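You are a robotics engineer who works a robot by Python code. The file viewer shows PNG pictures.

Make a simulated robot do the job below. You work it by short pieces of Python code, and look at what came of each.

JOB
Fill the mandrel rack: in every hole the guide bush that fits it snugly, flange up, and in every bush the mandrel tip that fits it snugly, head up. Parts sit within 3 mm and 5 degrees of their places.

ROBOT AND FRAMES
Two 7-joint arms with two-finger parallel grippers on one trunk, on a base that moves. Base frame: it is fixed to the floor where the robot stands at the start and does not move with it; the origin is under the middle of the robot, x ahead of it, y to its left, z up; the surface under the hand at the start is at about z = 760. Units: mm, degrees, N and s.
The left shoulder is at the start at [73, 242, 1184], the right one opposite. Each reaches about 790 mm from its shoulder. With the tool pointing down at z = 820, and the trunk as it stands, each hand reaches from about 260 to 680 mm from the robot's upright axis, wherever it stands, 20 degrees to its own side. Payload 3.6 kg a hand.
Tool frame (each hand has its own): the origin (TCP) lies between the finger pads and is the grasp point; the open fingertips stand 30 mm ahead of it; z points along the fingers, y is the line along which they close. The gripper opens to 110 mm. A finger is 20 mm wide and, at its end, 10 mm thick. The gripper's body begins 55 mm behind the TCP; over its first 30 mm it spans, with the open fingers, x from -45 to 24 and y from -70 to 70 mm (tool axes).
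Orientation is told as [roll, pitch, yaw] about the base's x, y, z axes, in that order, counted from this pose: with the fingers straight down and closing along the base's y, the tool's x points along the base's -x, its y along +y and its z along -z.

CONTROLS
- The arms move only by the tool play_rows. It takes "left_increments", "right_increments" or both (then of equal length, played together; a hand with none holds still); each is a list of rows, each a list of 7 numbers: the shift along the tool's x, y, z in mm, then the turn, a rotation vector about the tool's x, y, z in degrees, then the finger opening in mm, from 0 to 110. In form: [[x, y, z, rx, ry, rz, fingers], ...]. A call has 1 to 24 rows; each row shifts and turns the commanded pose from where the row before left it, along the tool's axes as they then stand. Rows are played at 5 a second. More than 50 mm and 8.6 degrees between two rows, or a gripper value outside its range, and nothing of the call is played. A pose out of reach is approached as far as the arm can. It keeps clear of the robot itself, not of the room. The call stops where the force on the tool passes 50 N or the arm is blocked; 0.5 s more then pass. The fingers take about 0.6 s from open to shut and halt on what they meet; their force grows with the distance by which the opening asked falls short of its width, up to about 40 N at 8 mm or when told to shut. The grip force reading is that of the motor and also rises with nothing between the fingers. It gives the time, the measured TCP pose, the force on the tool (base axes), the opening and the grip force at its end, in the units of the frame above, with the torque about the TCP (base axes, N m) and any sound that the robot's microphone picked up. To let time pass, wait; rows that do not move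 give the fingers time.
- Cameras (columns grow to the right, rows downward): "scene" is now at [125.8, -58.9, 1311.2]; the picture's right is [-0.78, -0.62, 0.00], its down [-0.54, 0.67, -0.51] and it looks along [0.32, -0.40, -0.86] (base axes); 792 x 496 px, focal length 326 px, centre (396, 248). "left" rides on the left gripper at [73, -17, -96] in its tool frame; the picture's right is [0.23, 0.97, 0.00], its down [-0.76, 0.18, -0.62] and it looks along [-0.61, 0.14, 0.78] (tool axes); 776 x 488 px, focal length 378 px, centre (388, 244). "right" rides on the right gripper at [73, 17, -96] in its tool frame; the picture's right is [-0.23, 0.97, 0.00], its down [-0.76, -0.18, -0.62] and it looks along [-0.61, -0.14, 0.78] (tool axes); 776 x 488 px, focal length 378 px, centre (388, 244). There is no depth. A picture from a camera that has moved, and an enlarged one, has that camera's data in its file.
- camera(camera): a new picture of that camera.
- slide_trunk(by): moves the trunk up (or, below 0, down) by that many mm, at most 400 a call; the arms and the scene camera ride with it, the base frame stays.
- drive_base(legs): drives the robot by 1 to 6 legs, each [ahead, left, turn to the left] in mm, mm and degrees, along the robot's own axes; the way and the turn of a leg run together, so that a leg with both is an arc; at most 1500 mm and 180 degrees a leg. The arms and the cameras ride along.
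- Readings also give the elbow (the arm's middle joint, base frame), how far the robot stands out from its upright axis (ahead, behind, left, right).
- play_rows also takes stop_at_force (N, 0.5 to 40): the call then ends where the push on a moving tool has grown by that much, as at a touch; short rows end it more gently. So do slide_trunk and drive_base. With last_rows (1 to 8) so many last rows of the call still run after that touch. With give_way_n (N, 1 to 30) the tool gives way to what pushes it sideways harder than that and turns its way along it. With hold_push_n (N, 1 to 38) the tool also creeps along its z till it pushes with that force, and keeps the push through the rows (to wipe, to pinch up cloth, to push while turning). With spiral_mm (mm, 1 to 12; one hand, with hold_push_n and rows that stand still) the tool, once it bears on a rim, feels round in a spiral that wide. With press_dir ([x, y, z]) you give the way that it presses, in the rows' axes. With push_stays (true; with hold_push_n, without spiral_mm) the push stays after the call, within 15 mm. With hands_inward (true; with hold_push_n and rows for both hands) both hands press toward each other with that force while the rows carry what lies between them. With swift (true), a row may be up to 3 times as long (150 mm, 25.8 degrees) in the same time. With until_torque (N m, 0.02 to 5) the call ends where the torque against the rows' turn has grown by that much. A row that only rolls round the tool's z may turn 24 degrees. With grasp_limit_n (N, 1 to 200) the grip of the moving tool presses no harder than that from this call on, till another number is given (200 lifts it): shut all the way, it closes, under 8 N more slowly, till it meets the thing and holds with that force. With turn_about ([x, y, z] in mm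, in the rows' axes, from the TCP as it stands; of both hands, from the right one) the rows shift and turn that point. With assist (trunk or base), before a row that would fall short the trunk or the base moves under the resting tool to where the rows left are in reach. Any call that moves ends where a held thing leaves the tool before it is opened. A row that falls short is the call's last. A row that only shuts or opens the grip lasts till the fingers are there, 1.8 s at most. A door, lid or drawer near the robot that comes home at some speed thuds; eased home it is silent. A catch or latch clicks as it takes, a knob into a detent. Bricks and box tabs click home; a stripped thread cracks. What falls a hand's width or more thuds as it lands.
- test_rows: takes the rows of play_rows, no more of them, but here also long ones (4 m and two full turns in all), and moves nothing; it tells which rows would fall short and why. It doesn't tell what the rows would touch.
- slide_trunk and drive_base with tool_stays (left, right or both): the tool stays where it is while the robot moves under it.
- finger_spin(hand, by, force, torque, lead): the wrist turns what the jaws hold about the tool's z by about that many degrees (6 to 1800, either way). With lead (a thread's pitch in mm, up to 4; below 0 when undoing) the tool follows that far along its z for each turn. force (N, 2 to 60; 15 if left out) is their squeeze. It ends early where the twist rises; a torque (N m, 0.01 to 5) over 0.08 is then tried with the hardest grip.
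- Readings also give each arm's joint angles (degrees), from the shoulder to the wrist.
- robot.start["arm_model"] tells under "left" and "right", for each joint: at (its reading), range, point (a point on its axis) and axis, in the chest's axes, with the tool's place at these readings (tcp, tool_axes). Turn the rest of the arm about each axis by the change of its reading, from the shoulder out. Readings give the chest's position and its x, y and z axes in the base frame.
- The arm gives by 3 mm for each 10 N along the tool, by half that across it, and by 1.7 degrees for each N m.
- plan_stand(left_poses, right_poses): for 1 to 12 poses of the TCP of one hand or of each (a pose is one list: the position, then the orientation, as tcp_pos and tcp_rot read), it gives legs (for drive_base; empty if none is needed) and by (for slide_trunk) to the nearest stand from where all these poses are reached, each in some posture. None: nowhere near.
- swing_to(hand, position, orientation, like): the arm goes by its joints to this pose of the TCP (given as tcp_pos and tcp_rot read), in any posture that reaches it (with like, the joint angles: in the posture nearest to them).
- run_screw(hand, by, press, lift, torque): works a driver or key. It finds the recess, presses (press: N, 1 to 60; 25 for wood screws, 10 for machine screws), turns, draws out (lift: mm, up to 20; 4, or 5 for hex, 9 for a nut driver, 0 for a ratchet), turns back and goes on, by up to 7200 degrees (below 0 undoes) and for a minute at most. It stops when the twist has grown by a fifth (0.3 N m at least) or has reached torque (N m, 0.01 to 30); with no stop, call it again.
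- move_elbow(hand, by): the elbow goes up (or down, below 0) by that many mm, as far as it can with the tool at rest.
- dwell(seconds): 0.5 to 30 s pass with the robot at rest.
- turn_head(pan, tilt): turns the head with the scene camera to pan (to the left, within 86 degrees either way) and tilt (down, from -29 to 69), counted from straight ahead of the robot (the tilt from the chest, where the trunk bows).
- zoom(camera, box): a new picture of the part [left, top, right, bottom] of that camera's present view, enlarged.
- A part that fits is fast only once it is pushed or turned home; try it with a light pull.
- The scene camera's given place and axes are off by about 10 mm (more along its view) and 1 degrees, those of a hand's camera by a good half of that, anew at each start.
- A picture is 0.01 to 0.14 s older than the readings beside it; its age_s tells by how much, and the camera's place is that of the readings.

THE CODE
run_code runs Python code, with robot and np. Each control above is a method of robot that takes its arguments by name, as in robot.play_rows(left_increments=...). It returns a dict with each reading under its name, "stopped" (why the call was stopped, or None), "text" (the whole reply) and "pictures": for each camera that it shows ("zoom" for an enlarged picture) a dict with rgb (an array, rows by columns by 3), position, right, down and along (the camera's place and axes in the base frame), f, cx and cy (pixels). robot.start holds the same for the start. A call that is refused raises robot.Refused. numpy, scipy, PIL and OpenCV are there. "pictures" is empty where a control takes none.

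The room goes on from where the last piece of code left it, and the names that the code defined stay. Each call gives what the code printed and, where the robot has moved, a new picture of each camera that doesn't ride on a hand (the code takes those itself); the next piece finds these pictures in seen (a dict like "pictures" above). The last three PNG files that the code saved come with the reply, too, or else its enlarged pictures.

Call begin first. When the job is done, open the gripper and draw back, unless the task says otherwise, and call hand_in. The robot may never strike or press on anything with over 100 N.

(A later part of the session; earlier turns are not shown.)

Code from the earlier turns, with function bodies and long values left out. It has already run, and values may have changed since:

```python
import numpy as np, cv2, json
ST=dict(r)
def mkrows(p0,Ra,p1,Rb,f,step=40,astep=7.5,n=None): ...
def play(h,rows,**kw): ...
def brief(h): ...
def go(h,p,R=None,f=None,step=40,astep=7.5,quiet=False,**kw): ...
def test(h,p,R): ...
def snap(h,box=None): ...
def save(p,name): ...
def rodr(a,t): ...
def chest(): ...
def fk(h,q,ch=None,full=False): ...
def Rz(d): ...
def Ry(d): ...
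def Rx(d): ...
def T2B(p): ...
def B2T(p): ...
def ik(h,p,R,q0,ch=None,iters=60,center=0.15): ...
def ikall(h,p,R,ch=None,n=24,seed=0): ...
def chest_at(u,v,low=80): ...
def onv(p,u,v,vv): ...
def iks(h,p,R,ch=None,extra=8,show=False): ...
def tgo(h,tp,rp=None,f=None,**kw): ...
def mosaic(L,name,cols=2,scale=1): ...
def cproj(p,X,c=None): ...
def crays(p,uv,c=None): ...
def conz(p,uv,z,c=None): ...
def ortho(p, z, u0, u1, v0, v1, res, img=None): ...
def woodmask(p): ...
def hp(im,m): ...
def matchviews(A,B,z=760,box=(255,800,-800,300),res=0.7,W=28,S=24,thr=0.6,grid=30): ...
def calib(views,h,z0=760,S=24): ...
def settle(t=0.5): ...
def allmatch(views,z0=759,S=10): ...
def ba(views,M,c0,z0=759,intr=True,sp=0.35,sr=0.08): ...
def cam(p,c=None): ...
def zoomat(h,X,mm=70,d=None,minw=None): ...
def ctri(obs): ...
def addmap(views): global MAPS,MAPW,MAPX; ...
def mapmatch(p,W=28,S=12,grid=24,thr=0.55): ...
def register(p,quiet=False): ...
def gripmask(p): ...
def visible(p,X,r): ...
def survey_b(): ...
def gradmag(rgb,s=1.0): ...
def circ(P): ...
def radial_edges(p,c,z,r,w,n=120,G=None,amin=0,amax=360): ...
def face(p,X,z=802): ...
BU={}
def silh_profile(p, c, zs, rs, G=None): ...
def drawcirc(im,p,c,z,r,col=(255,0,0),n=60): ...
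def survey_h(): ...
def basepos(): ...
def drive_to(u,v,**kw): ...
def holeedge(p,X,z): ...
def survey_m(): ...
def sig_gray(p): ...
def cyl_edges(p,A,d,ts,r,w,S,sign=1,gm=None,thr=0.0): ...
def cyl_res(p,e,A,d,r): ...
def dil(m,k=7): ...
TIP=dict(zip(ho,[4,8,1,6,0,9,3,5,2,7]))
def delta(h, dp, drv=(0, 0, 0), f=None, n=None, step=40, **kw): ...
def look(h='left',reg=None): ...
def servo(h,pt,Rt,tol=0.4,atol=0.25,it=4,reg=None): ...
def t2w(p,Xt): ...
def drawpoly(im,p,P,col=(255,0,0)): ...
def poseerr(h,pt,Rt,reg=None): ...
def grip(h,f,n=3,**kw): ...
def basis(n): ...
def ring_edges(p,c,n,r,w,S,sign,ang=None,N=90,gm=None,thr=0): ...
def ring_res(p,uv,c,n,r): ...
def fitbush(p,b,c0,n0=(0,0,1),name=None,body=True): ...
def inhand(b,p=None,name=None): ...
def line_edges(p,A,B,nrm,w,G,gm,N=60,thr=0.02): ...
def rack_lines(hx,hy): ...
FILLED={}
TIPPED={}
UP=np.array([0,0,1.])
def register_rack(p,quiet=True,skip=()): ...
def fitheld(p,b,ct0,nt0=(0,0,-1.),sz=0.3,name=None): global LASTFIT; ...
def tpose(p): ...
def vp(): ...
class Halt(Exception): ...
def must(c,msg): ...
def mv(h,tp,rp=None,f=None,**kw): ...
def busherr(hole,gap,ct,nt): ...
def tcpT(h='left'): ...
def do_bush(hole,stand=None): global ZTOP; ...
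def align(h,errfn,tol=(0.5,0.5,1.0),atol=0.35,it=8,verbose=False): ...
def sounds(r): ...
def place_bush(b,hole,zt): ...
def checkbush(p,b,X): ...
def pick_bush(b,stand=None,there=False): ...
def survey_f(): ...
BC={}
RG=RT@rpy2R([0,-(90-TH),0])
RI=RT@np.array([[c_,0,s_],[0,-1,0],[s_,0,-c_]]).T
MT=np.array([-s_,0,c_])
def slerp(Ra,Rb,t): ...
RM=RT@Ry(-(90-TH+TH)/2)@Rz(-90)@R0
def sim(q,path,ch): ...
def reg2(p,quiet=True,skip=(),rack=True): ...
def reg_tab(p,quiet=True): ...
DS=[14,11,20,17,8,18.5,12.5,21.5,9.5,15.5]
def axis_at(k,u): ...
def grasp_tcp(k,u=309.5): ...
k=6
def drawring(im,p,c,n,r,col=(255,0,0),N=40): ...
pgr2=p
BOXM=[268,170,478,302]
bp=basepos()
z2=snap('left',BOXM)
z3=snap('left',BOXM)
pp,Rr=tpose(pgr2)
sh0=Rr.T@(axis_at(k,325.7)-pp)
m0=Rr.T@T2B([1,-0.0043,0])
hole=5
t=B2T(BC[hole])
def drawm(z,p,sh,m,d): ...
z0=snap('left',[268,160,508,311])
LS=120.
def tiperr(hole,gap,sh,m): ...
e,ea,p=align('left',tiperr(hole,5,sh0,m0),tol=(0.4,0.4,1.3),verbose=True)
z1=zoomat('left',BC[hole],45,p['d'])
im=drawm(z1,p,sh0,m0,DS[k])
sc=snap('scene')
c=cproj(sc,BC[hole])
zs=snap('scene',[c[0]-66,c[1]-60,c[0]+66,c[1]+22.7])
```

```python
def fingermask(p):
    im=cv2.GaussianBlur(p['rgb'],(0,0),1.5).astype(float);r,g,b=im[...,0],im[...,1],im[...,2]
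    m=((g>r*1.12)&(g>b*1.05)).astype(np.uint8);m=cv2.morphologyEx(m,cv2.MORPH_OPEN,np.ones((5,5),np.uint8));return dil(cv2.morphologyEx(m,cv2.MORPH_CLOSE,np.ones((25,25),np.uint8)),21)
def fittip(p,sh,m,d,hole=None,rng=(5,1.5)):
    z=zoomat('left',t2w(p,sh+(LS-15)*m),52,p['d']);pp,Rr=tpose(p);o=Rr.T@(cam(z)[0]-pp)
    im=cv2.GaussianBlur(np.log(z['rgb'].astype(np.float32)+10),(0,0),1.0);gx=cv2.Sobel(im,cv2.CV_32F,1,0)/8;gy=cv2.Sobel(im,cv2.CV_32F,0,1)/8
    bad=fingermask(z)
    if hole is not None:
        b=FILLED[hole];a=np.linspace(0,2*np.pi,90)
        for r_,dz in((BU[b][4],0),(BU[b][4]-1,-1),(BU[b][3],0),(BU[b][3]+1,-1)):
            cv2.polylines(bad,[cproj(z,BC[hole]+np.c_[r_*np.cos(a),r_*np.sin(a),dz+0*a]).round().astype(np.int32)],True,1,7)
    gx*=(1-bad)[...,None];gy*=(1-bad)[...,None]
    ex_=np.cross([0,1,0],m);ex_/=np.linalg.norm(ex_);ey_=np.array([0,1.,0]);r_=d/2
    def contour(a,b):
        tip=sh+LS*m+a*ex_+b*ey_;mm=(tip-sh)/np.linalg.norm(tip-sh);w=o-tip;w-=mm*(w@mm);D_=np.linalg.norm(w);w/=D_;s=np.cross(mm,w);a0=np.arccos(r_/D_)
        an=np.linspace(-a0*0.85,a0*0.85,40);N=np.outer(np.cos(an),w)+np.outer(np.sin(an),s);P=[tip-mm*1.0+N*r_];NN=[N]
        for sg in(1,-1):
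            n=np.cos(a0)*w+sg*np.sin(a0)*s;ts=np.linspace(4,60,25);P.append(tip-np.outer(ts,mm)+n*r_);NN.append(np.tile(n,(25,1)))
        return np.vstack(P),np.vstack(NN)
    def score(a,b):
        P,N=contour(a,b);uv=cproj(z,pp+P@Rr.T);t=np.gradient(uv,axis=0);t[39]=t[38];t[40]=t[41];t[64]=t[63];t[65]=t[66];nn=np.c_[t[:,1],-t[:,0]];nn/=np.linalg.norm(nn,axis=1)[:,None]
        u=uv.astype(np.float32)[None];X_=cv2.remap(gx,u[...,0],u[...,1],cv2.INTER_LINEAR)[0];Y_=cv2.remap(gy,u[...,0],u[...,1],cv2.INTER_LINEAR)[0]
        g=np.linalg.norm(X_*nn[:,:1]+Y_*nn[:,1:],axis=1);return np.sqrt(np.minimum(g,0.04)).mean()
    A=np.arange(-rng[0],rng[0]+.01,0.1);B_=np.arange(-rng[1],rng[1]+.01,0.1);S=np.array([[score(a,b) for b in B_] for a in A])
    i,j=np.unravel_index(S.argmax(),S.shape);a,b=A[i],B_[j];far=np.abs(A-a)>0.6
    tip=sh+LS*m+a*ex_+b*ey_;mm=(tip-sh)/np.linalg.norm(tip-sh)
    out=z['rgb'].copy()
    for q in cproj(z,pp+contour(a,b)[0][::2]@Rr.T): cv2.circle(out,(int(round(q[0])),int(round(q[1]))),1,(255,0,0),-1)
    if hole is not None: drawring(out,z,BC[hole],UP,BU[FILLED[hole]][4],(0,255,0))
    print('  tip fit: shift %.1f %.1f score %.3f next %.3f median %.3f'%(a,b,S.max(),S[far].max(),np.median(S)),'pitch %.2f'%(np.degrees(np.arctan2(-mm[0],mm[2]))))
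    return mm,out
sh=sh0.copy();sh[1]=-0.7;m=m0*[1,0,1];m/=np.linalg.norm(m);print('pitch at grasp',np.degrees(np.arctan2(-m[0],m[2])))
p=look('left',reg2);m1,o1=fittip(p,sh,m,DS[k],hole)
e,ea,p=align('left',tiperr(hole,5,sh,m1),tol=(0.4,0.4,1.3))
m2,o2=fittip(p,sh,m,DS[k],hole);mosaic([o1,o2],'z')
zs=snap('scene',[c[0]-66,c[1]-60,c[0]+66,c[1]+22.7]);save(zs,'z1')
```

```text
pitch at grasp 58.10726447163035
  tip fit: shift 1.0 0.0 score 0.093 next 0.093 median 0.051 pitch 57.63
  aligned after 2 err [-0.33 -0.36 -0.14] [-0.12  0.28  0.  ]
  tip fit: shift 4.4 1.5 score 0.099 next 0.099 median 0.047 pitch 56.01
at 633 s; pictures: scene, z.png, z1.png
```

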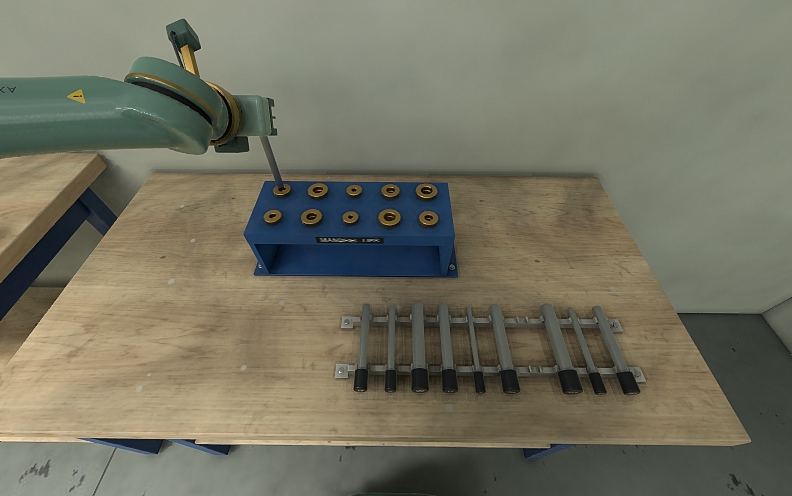

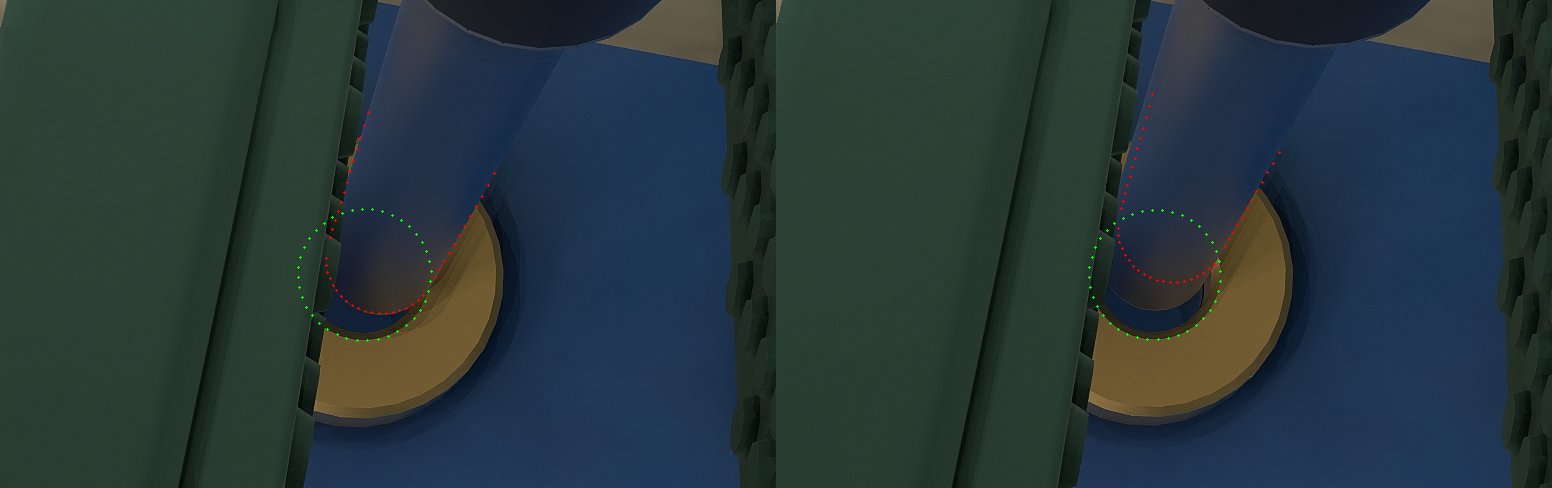

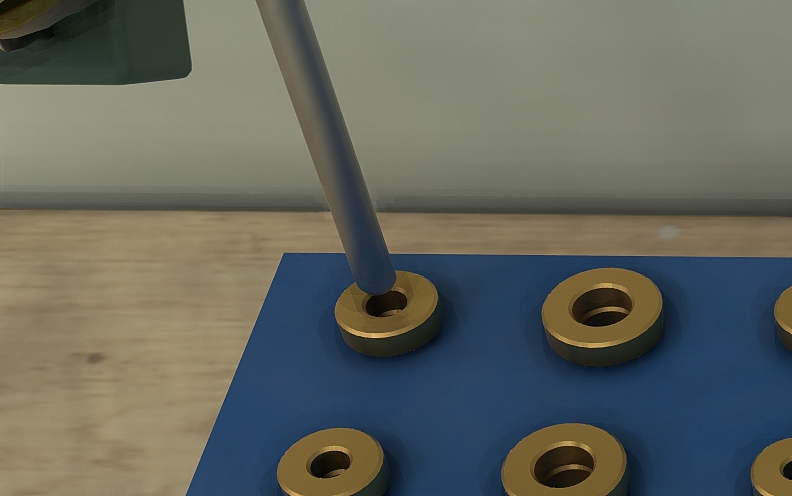

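```python
mm=(m+m1)/np.linalg.norm(m+m1)
def state(hole,sh,m):
    p=look('left',reg2);pp,Rr=tpose(p);n=Rr@m;S=pp+Rr@sh;h=S[2]-BC[hole][2];X=S+n*h/-n[2]
    print('  shoulder %.1f above flange; axis off'%h,B2T(X-BC[hole])[:2],'lean',np.degrees(B2T(-n)[:2]),'F',B2T(ST['left_mean force']),'T',B2T(ST['left_wrist_torque']));return h,X-BC[hole],n,p
h,off,n,p=state(hole,sh,mm)
for dz in(17,25):
    r=delta('left',-off*[1,1,0]*(h>120)+[0,0,-dz],step=2,stop_at_force=5);print(r['stopped'],sounds(r))
    h,off,n,p=state(hole,sh,mm)
    if r['stopped']: break
z1=zoomat('left',BC[hole],60,p['d']);save(z1,'z')
zs=snap('scene',[c[0]-66,c[1]-60,c[0]+66,c[1]+22.7]);save(zs,'z1')
```

```text
shoulder 125.3 above flange; axis off [0.57 0.69] lean [-0.04 -0.12] F [-0.04  0.05 -1.37] T [0.01 0.06 0.01]
None []
  shoulder 108.8 above flange; axis off [-0.52 -0.15] lean [-0.12 -0.21] F [ 0.74  0.35 -1.67] T [ 0.03 -0.01 -0.02]
None []
  shoulder 84.0 above flange; axis off [-0.93  0.44] lean [0.09 0.  ] F [ 1.38 -0.88 -1.27] T [-0.12 -0.12 -0.01]
at 640 s; pictures: scene, z.png, z1.png
```

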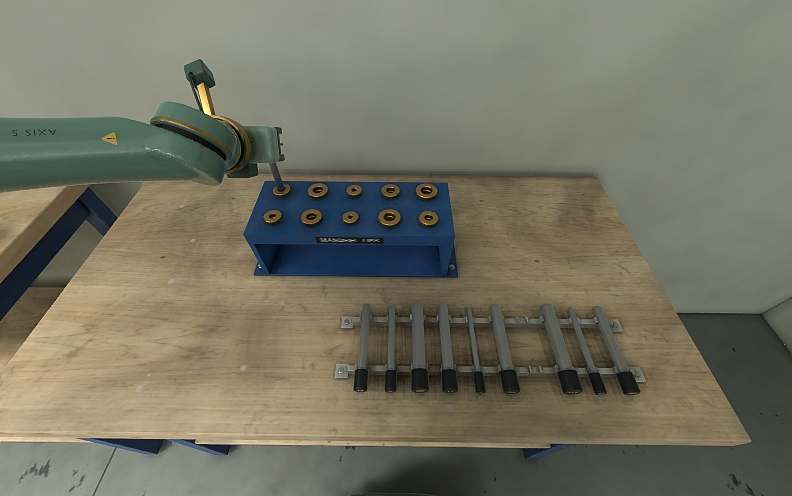

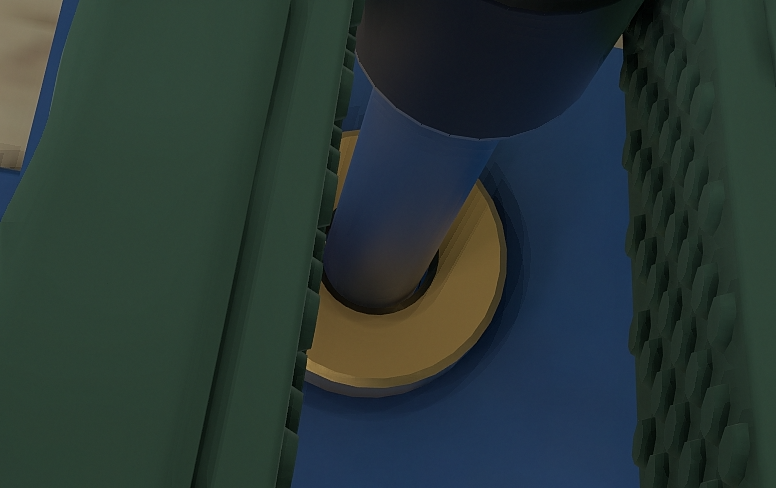

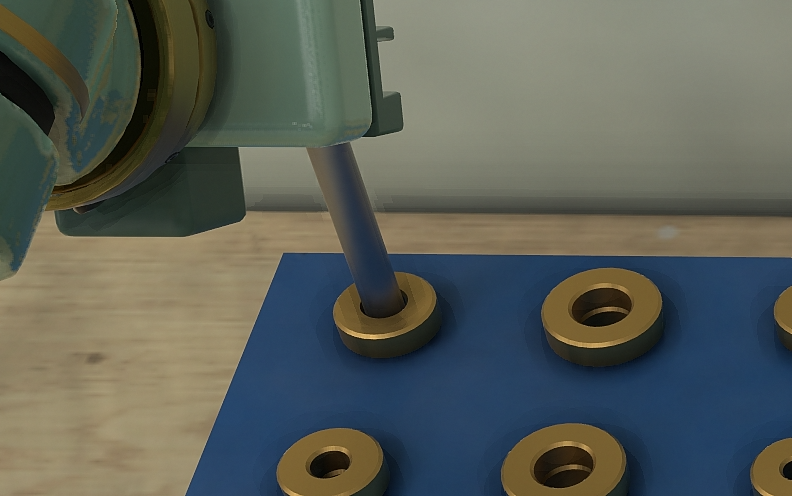

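```python
def sink(hole,sh,m):
    h,off,n,p=state(hole,sh,m);tries=0
    while h>0.6:
        F=np.array(ST['left_mean force'])*[1,1,0];lat=-off*[1,1,0]*0.7
        if np.linalg.norm(F)>2.5: lat=0.5*lat+F*0.12
        dz=min(25,h+0.3) if h>32 or h<8 else h-5
        r=delta('left',lat+[0,0,-dz],step=2.5 if h>8 else 1,stop_at_force=6)
        h0=h;h,off,n,p=state(hole,sh,m)
        if r['stopped']:
            print('  ',r['stopped'],sounds(r));tries+=1
            if h<2.5: break
            must(tries<3 and h<110,'held up at %.1f'%h)
    return h,p
h,p=sink(hole,sh,mm)
z1=zoomat('left',BC[hole]+[0,0,10],70,p['d']);save(z1,'z')
```

```text
shoulder 84.0 above flange; axis off [-0.92  0.54] lean [0.1  0.02] F [ 1.42 -0.49 -1.85] T [-0.1  -0.16 -0.03]
  shoulder 58.9 above flange; axis off [-0.76 -0.3 ] lean [ 0.28 -0.27] F [ 0.74  0.47 -2.25] T [ 0.05 -0.04 -0.02]
  shoulder 33.5 above flange; axis off [-0.12 -0.49] lean [ 0.48 -0.4 ] F [-1.01  2.47 -1.13] T [0.13 0.07 0.05]
  shoulder 8.6 above flange; axis off [ 0.15 -0.25] lean [ 0.48 -0.2 ] F [-1.59  0.68 -1.21] T [ 0.07  0.11 -0.01]
  shoulder 5.5 above flange; axis off [0.24 0.02] lean [ 0.46 -0.18] F [-2.06 -0.01 -1.49] T [ 0.03  0.1  -0.05]
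  shoulder -1.1 above flange; axis off [-0.42 -0.46] lean [ 0.27 -0.19] F [ 0.31 -0.25 -0.41] T [-0.05 -0.03  0.02]
at 653 s; pictures: scene, z.png
```

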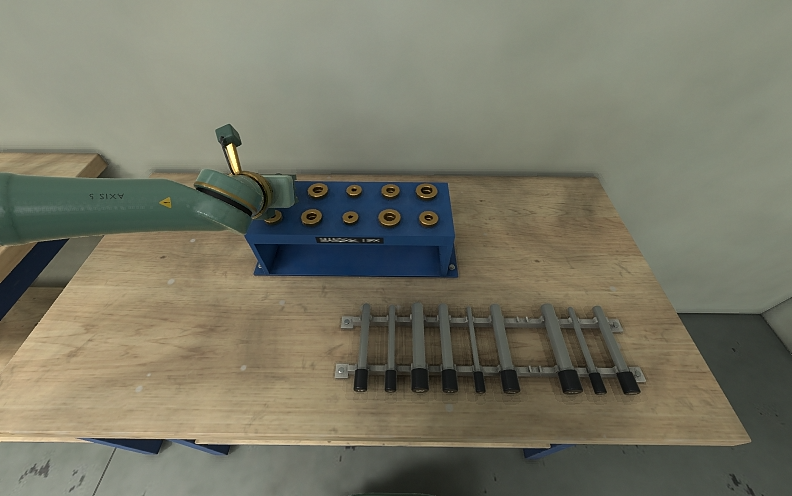

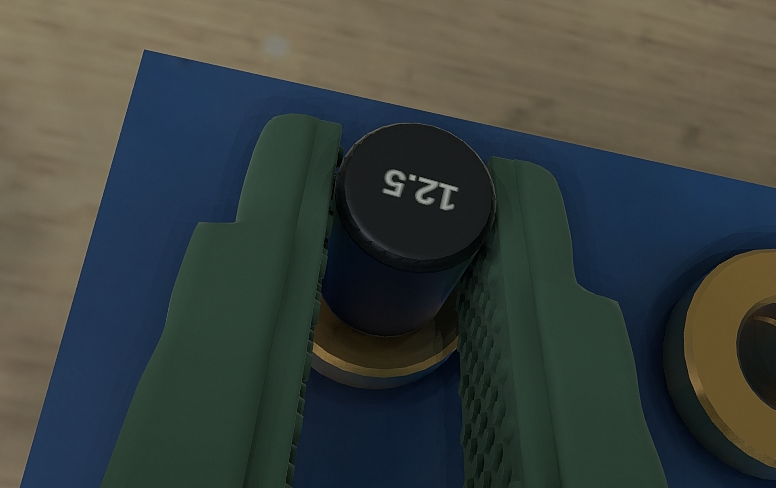

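```python
def release(hole,k):
    r=grip('left',DS[k]+6+14,n=3);s1=sounds(r)
    r=delta('left',T2B([-25,0,45]),step=10,stop_at_force=5);must(not r['stopped'],'touch on leaving');TIPPED[hole]=k
    p=look('left',reg2);z=zoomat('left',BC[hole]+[0,0,15],70,p['d']);im=z['rgb'].copy();drawring(im,z,BC[hole],UP,DS[k]/2+3,N=24)
    print('  released',s1,'F',ST['left_mean force'])
    r=delta('left',T2B([-20,0,70]));return im
im=release(hole,k);save(im,'z')
sc=snap('scene');c=cproj(sc,BC[hole]);zs=snap('scene',[c[0]-66,c[1]-40,c[0]+66,c[1]+42.7]);save(zs,'z1');print(brief('left'))
```

```text
released [] F [0.15, -0.03, 0.34]
left p=[ 485.5 -331.9 1043.3] rot=[ -0.2  57.6 158.9] F=[0.5 1.4 0.6] T=[-0.01  0.    0.05] gap=32.7 gf=0.0 q=[ 102.4   51.2 -103.7  119.3   50.2  -78.2  -70.7] elb=[ 301.7    7.7 1198.5]
at 658 s; pictures: scene, z.png, z1.png
```

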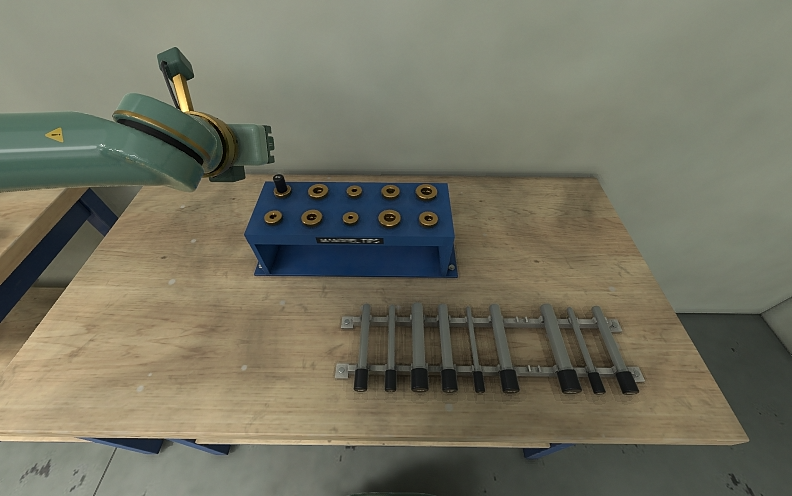

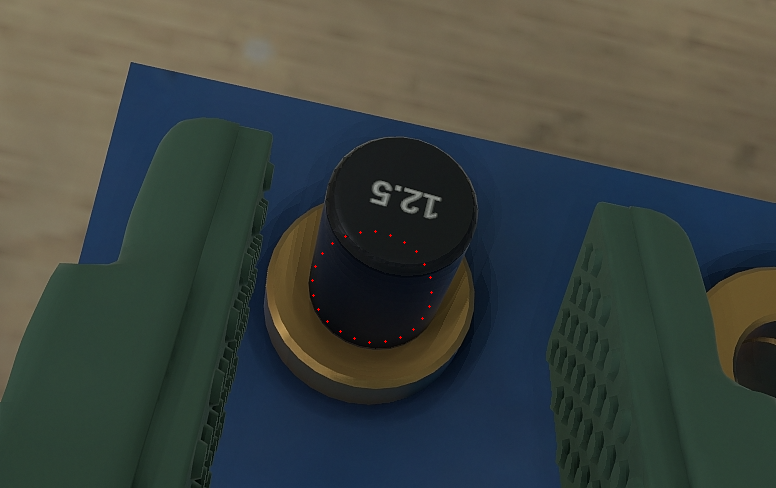

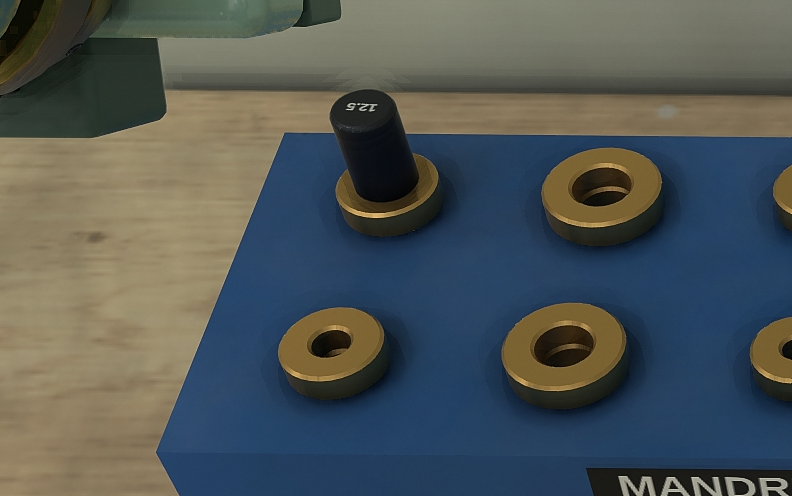

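```python
def fittip(p,sh,m,d,hole=None,rng=(5,0.7)):
    z=zoomat('left',t2w(p,sh+(LS-15)*m),56,p['d']);pp,Rr=tpose(p);o=Rr.T@(cam(z)[0]-pp)
    im=cv2.GaussianBlur(np.log(z['rgb'].astype(np.float32)+10),(0,0),1.0);gx=cv2.Sobel(im,cv2.CV_32F,1,0)/8;gy=cv2.Sobel(im,cv2.CV_32F,0,1)/8
    bad=fingermask(z)
    if hole is not None:
        b=FILLED[hole];a=np.linspace(0,2*np.pi,90)
        for r_,dz in((BU[b][4],0),(BU[b][4]-1,-1),(BU[b][3],0),(BU[b][3]+1,-1)):
            cv2.polylines(bad,[cproj(z,BC[hole]+np.c_[r_*np.cos(a),r_*np.sin(a),dz+0*a]).round().astype(np.int32)],True,1,7)
    ex_=np.cross([0,1,0],m);ex_/=np.linalg.norm(ex_);ey_=np.array([0,1.,0]);r_=d/2
    def contour(a,b):
        tip=sh+LS*m+a*ex_+b*ey_;mm=(tip-sh)/np.linalg.norm(tip-sh);w=o-tip;w-=mm*(w@mm);D_=np.linalg.norm(w);w/=D_;s=np.cross(mm,w);a0=np.arccos(r_/D_)
        an=np.linspace(-a0*0.8,a0*0.8,40);N=np.outer(np.cos(an),w)+np.outer(np.sin(an),s);P=[tip-mm*2.5+N*r_]
        for sg in(1,-1):
            n=np.cos(a0)*w+sg*np.sin(a0)*s;ts=np.linspace(5,60,15);P.append(tip-np.outer(ts,mm)+n*r_)
        return np.vstack(P)
    def score(a,b):
        uv=cproj(z,pp+contour(a,b)@Rr.T);t=np.gradient(uv,axis=0);t[39]=t[38];t[40]=t[41];t[54]=t[53];t[55]=t[56];nn=np.c_[t[:,1],-t[:,0]];nn/=np.linalg.norm(nn,axis=1)[:,None]
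        u=np.stack([uv,uv+3.5*nn,uv-3.5*nn]).astype(np.float32);X_=cv2.remap(gx,u[...,0],u[...,1],cv2.INTER_LINEAR);Y_=cv2.remap(gy,u[...,0],u[...,1],cv2.INTER_LINEAR)
        g=np.linalg.norm(X_*nn[:,:1]+Y_*nn[:,1:],axis=2);ok=cv2.remap(bad,u[...,0],u[...,1],cv2.INTER_NEAREST)[0]==0
        return (np.sqrt(np.clip(g[0]-np.maximum(g[1],g[2]),0,0.02))*ok).mean()
    A=np.arange(-rng[0],rng[0]+.01,0.1);B_=np.arange(-rng[1],rng[1]+.01,0.1);S=np.array([[score(a,b) for b in B_] for a in A])
    i,j=np.unravel_index(S.argmax(),S.shape);a,b=A[i],B_[j];far=np.abs(A-a)>0.6
    tip=sh+LS*m+a*ex_+b*ey_;mm=(tip-sh)/np.linalg.norm(tip-sh)
    out=z['rgb'].copy()
    for q in cproj(z,pp+contour(a,b)[::2]@Rr.T): cv2.circle(out,(int(round(q[0])),int(round(q[1]))),1,(255,0,0),-1)
    if hole is not None: drawring(out,z,BC[hole],UP,BU[FILLED[hole]][4],(0,255,0))
    print('  tip fit: shift %.1f %.1f score %.3f next %.3f median %.3f'%(a,b,S.max(),S[far].max(),np.median(S)),'pitch %.2f'%(np.degrees(np.arctan2(-mm[0],mm[2]))))
    return mm,out,a
BOXM=[248,150,498,307]
def pick_tip(k):
    global ZM0,ZM1
    bp=basepos();op=DS[k]+17
    must(tcpT()[2]>1020,'hand low')
    mv('left',(bp[0]+600,bp[1]+200,1060),RI,f=op)
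    tgt=grasp_tcp(k);g=B2T(tgt);drive_to(g[0]-520,g[1]-200);bp=basepos()
    mv('left',(bp[0]+570,bp[1]+200,1030),RM);mv('left',(g[0],g[1],950),RG);mv('left',(g[0],g[1],g[2]+45),RG)
    e,ea,p=poseerr('left',tgt+[0,0,30],RG,reg_tab)();delta('left',e,ea)
    e,ea,p=poseerr('left',tgt,RG,reg_tab)();must(np.linalg.norm(e[:2])<2.5,'aim')
    r=delta('left',e,step=5,stop_at_force=5);must(not r['stopped'],'touch on descent')
    e,ea,p=align('left',poseerr('left',tgt,RG,reg_tab),tol=(1,0.6,0.7),it=5)
    grip('left',0);p=look('left',reg_tab);print('  gap',ST['left_finger_gap'],'d',DS[k],'F',ST['left_mean force']);ZM0=snap('left',BOXM)
    must(abs(ST['left_finger_gap']-DS[k]-7)<1.2,'gap')
    pp,Rr=tpose(p);sh=Rr.T@(axis_at(k,326.2)-pp);m=Rr.T@T2B([1,0,0]);sh[1]=-0.7;m[1]=0;m/=np.linalg.norm(m)
    r=delta('left',[0,0,20],step=4);settle();ZM1=snap('left',BOXM);print('  weight',ST['left_mean force'],'T',B2T(ST['left_wrist_torque']),sounds(r))
    mosaic([ZM0,ZM1],'z')
    return sh,m
def carry_tip(k,hole,sh,m):
    global ZM2
    t=tcpT();mv('left',(t[0],t[1],1010),RG,step=25);bp=basepos()
    mv('left',(bp[0]+580,bp[1]+200,1070),RM,astep=5);mv('left',(bp[0]+640,bp[1]+200,1110),RI,astep=5)
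    t=B2T(BC[hole]);drive_to(min(t[0]-650,0),t[1]-200)
    p=look('left',reg2);ZM2=snap('left',BOXM);mosaic([ZM0,ZM2],'z')
    e,ea,p=tiperr(hole,60,sh,m)();r=delta('left',e,ea)
    e,ea,p=tiperr(hole,20,sh,m)();r=delta('left',e,ea)
    e,ea,p=tiperr(hole,7,sh,m)();r=delta('left',e,ea,stop_at_force=4);must(not r['stopped'],'touch')
    p=look('left',reg2);m1,o1,a=fittip(p,sh,m,DS[k],hole)
    sc=snap('scene');c=cproj(sc,BC[hole]);zs=snap('scene',[c[0]-66,c[1]-60,c[0]+66,c[1]+22.7])
    mosaic([ZM0,ZM2,o1,cv2.resize(zs['rgb'],(776,488))],'t%d'%hole,scale=0.8);save(np.zeros((4,4,3),np.uint8),'z')
    return m1,a
hole=6;k=TIP[hole]
sh,m=pick_tip(k)
```

```text
base [-221.6  -742.86] -20.5 
  aligned after 1 err [-0.04 -0.19  0.69] [0.13 0.2  0.1 ]
  gap 25.7 d 18.5 F [-0.52, 1.3, -0.04]
  weight [0.05, 0.29, -3.95] T [-0.    0.23 -0.02] []
at 678 s; pictures: scene, z.png
```

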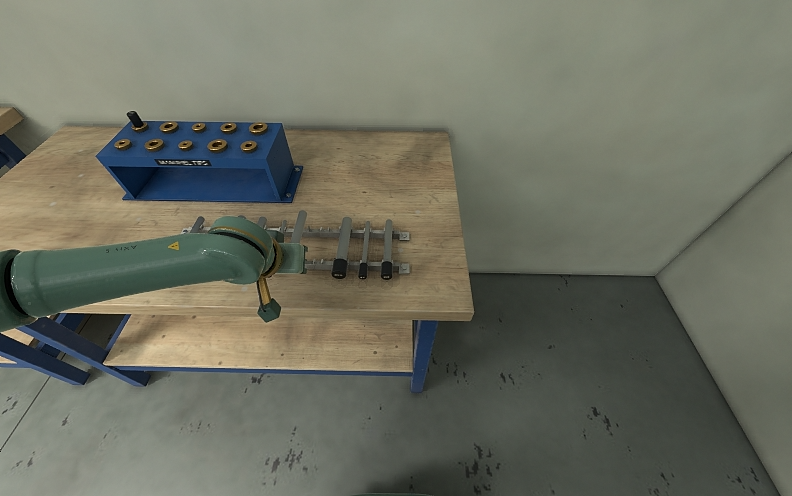

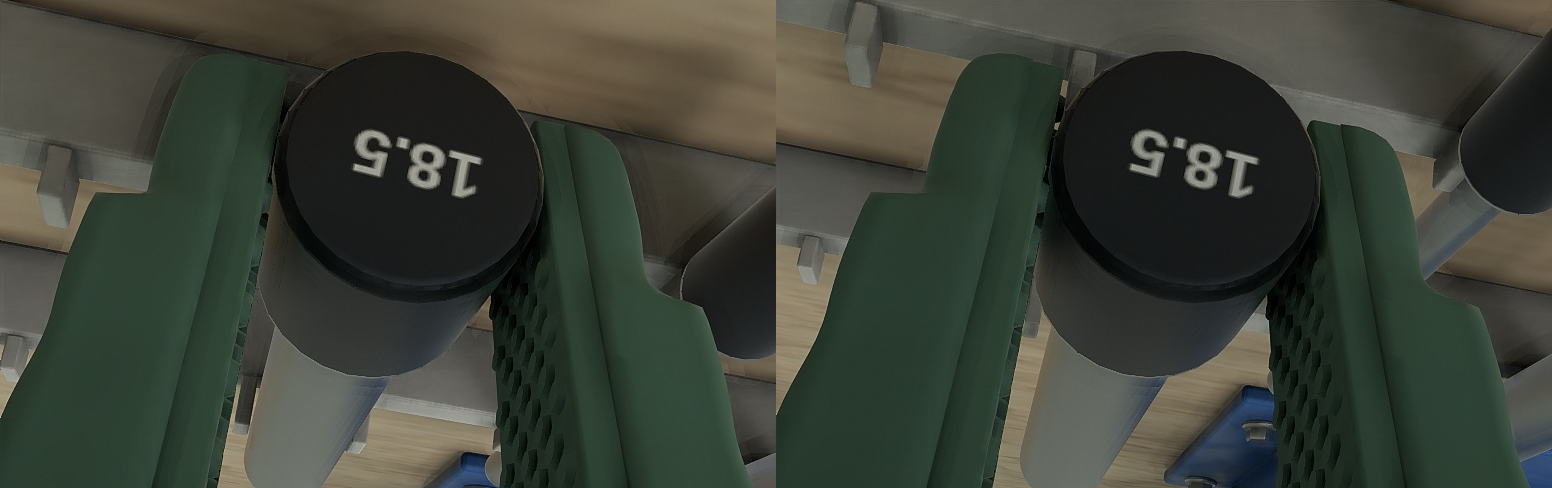

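```python
m1,a=carry_tip(k,hole,sh,m)
```

```text
base [ -25.56 -386.86] -20.5 
  tip fit: shift 1.1 -0.2 score 0.115 next 0.046 median 0.020 pitch 57.37
at 699 s; pictures: scene, t6.png
```

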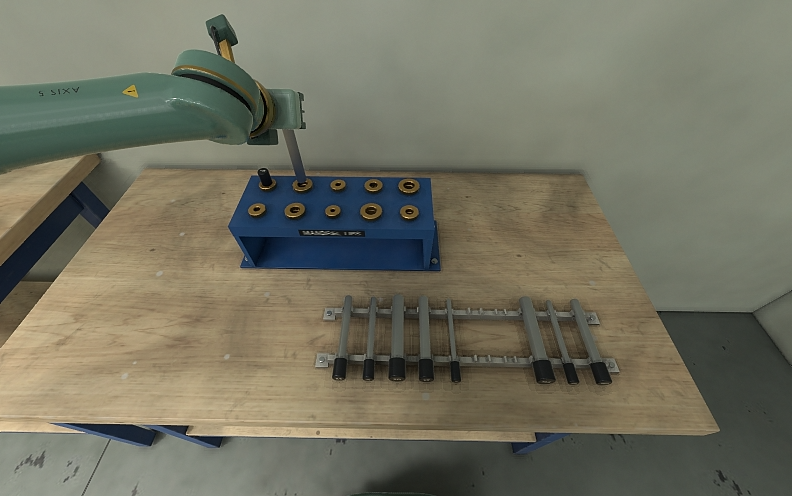

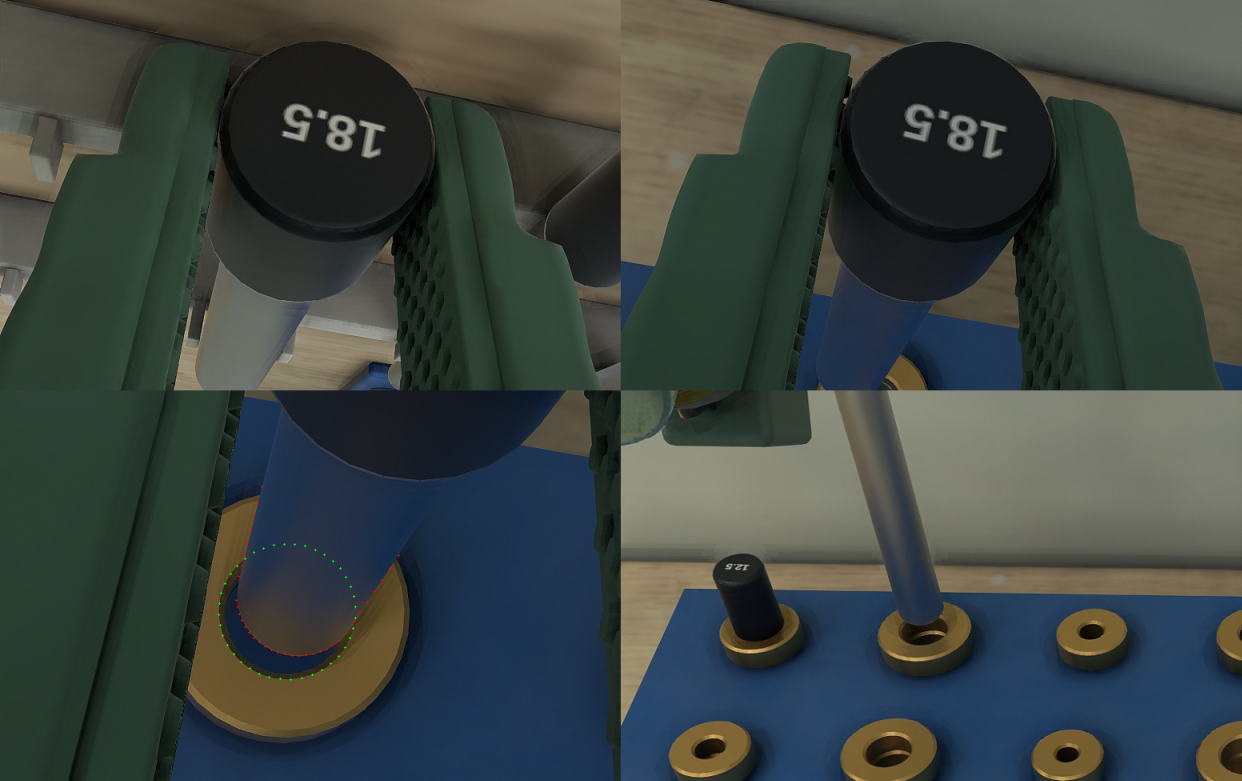

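```python
def insert_tip(k,hole,sh,m1):
    e,ea,p=align('left',tiperr(hole,4,sh,m1),tol=(0.5,0.5,1.5),atol=0.45,it=6)
    r=delta('left',e*[1,1,0]*0.7+[0,0,-16],step=2,stop_at_force=5);must(not r['stopped'],'met the rim')
    h,p=sink(hole,sh,m1);must(h<2.5,'not down')
    im=release(hole,k)
    sc=snap('scene');c=cproj(sc,BC[hole]);zs=snap('scene',[c[0]-66,c[1]-40,c[0]+66,c[1]+42.7])
    mosaic([im,cv2.resize(zs['rgb'],(776,488))],'s%d'%hole,scale=0.7)
insert_tip(k,hole,sh,m1)
```

```text
aligned after 2 err [-0.05 -0.2   0.74] [0. 0. 0.]
  shoulder 107.0 above flange; axis off [ 0.47 -0.6 ] lean [-0.08 -0.12] F [-0.26  0.12 -3.72] T [ 0.01  0.06 -0.01]
  shoulder 81.6 above flange; axis off [ 0.47 -0.63] lean [-0.1  -0.11] F [ 0.23 -0.18 -3.4 ] T [ 0.02  0.08 -0.01]
  shoulder 57.3 above flange; axis off [-0.44 -0.59] lean [-0.16 -0.14] F [ 0.19  0.29 -3.39] T [ 0.01  0.   -0.03]
  shoulder 32.5 above flange; axis off [-0.6   0.22] lean [-0.03 -0.08] F [ 0.28  0.08 -3.87] T [-0.03  0.05 -0.03]
  shoulder 6.2 above flange; axis off [ 0.12 -0.48] lean [ 0.03 -0.09] F [-0.16 -0.42 -3.68] T [0.01 0.08 0.01]
  shoulder -0.3 above flange; axis off [-0.17 -0.82] lean [-0.   -0.12] F [-0.02  0.07 -3.34] T [0.03 0.01 0.02]
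  released [] F [-0.11, -0.16, 0.19]
at 724 s; pictures: scene, s6.png
```

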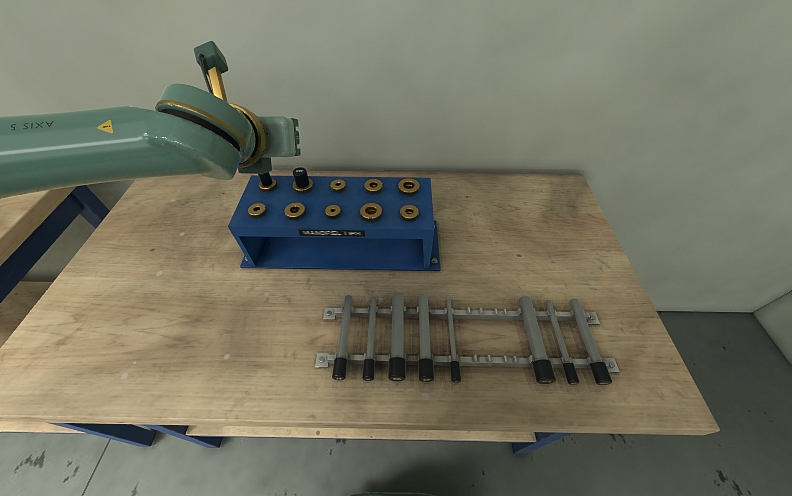

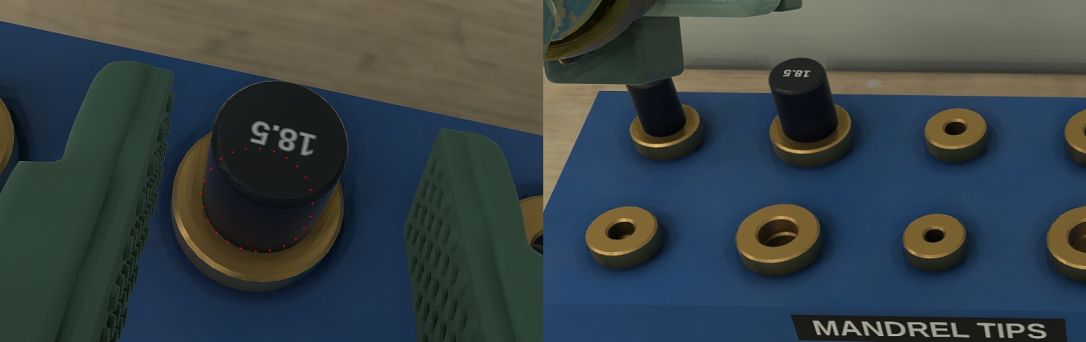

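```python
def sink(hole,sh,m):
    h,off,n,p=state(hole,sh,m);tries=0
    while h>-0.5:
        F=np.array(ST['left_mean force'])*[1,1,0];lat=-off*[1,1,0]*0.7
        if np.linalg.norm(F)>2.5: lat=0.5*lat+F*0.12
        dz=min(25,h+1.2) if h>32 or h<9 else h-5
        r=delta('left',lat+[0,0,-dz],step=2.5 if h>9 else 1,stop_at_force=6)
        h,off,n,p=state(hole,sh,m)
        if r['stopped']:
            print('  ',r['stopped'],sounds(r));tries+=1
            if h<2: break
            must(tries<3 and h<110,'held up at %.1f'%h)
        elif h<1 and ST['left_mean force'][2]>1: break
    return h,p
hole=7;k=TIP[hole]
sh,m=pick_tip(k);m1,a=carry_tip(k,hole,sh,m)
```

```text
left p=[ 472.  -381.9 1061.7] rot=[  0.   58.3 159.2] F=[-0.5  0.2 -0.2] T=[ 0.05 -0.01 -0.02] gap=26.7 gf=0.0 q=[ 95.9  47.5 -92.4 114.1  53.  -81.2 -76.8] elb=[ 279.8  -37.4 1177. ] err 3.6 mm 0.4 deg 
base [-226.33 -868.39] -20.7 
  aligned after 3 err [0.27 0.35 0.39] [-0.03  0.22 -0.19]
  gap 16.3 d 9.5 F [0.76, -0.55, 1.41]
  weight [0.36, 0.2, -0.75] T [ 0.01  0.06 -0.01] []
base [ -19.17 -478.02] -21.1 
  tip fit: shift 0.9 0.3 score 0.044 next 0.030 median 0.005 pitch 57.33
at 767 s; pictures: scene, t7.png
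```

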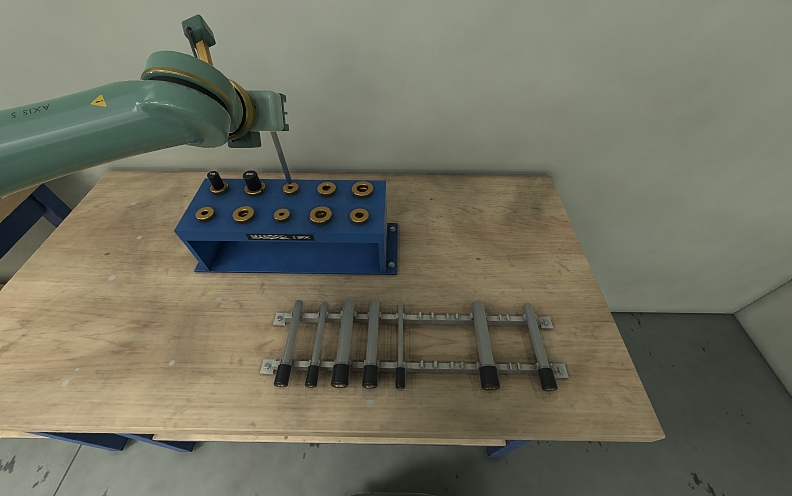

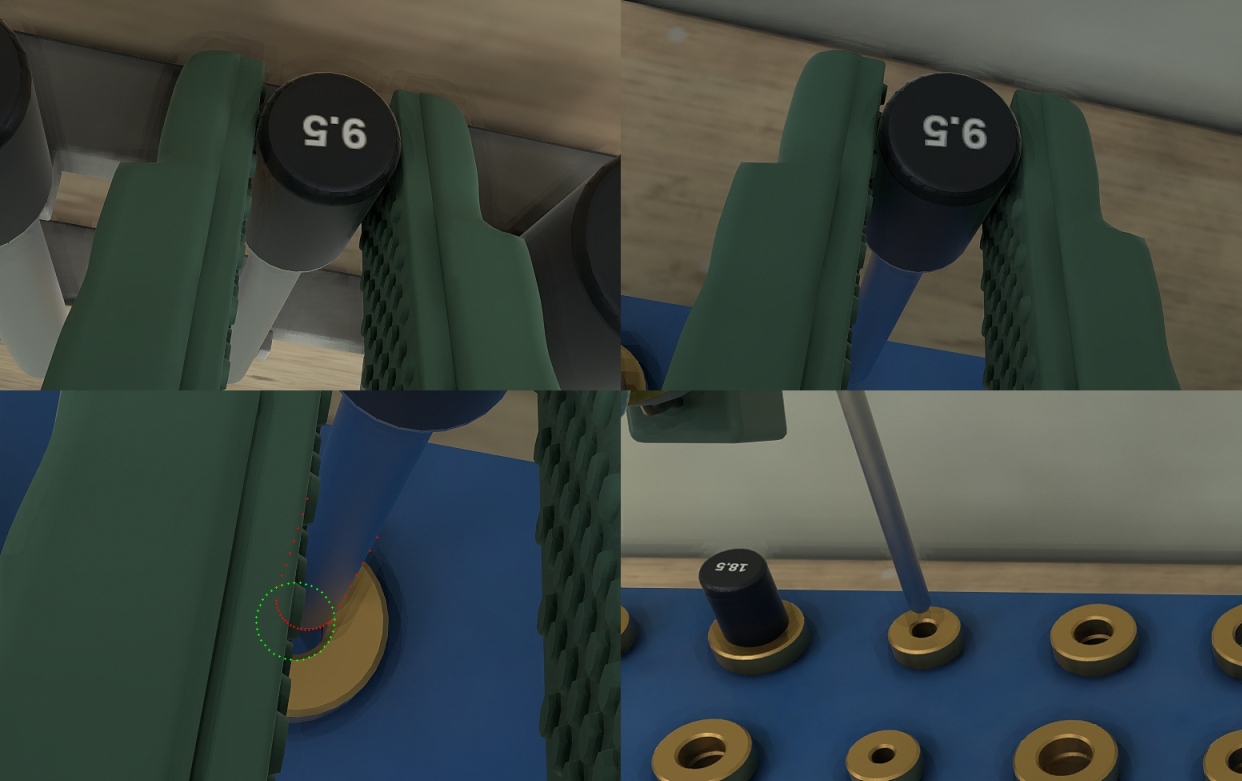

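```python
insert_tip(k,hole,sh,m1)
hole=8;k=TIP[hole]
sh,m=pick_tip(k);m1,a=carry_tip(k,hole,sh,m)
```

```text
aligned after 1 err [-0.25  0.08 -0.51] [-0.14 -0.19  0.  ]
  shoulder 108.3 above flange; axis off [-0.95 -0.11] lean [-0.26 -0.26] F [ 2.05  0.61 -0.32] T [ 0.07 -0.27  0.  ]
  shoulder 83.1 above flange; axis off [-1.04 -0.5 ] lean [-0.03 -0.32] F [ 1.03  0.94 -0.85] T [ 0.11 -0.16 -0.01]
  shoulder 58.8 above flange; axis off [-1.   -0.25] lean [ 0.15 -0.17] F [ 0.39 -0.05 -1.32] T [ 0.03 -0.02  0.02]
  shoulder 32.0 above flange; axis off [-0.31 -0.25] lean [ 0.3  -0.21] F [-1.29  0.84 -0.62] T [0.06 0.1  0.02]
  shoulder 10.5 above flange; axis off [-0.17 -0.02] lean [ 0.49 -0.14] F [-2.46  0.79 -1.44] T [0.05 0.19 0.01]
   stopped in row 11 (left hand): the force on the tool changed by as much as was asked; the commanded pose now lies on the row's line, as far along as the tool got []
  shoulder 5.6 above flange; axis off [-0.58 -0.03] lean [ 0.2 -0.1] F [ 0.03  0.04 -1.66] T [ 0.04  0.04 -0.02]
  shoulder 2.1 above flange; axis off [-0.15  0.03] lean [ 0.58 -0.23] F [-4.67  0.7  -0.84] T [ 0.08  0.22 -0.01]
   stopped in row 5 (left hand): the force on the tool changed by as much as was asked; the commanded pose now lies on the row's line, as far along as the tool got []
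  shoulder -1.3 above flange; axis off [-0.33  0.15] lean [ 0.23 -0.12] F [-1.57 -0.11 -0.84] T [-0.01  0.07 -0.02]
  released [] F [0.25, -0.02, -0.46]
base [-207.97 -929.89] -20.1 
  aligned after 3 err [ 0.36  0.27 -0.16] [ 0.18 -0.22  0.09]
  gap 22.7 d 15.5 F [-0.15, 0.16, -0.36]
  weight [0.03, -0.27, -2.77] T [0.01 0.21 0.  ] []
left p=[  85.8 -817.1 1067.4] rot=[  45.1    0.  -110.8] F=[-0.4 -0.4 -2.9] T=[0.15 0.04 0.03] gap=22.7 gf=39.4 q=[  74.5   39.6  -57.1  112.4   73.6 -108.6    1.7] elb=[ -89.4 -501.3 1098.8] err 3.6 mm 0.2 deg 
base [ -25.09 -537.38] -20.1 
  tip fit: shift 0.9 0.2 score 0.115 next 0.051 median 0.017 pitch 57.80
at 836 s; pictures: scene, s7.png, t8.png
```

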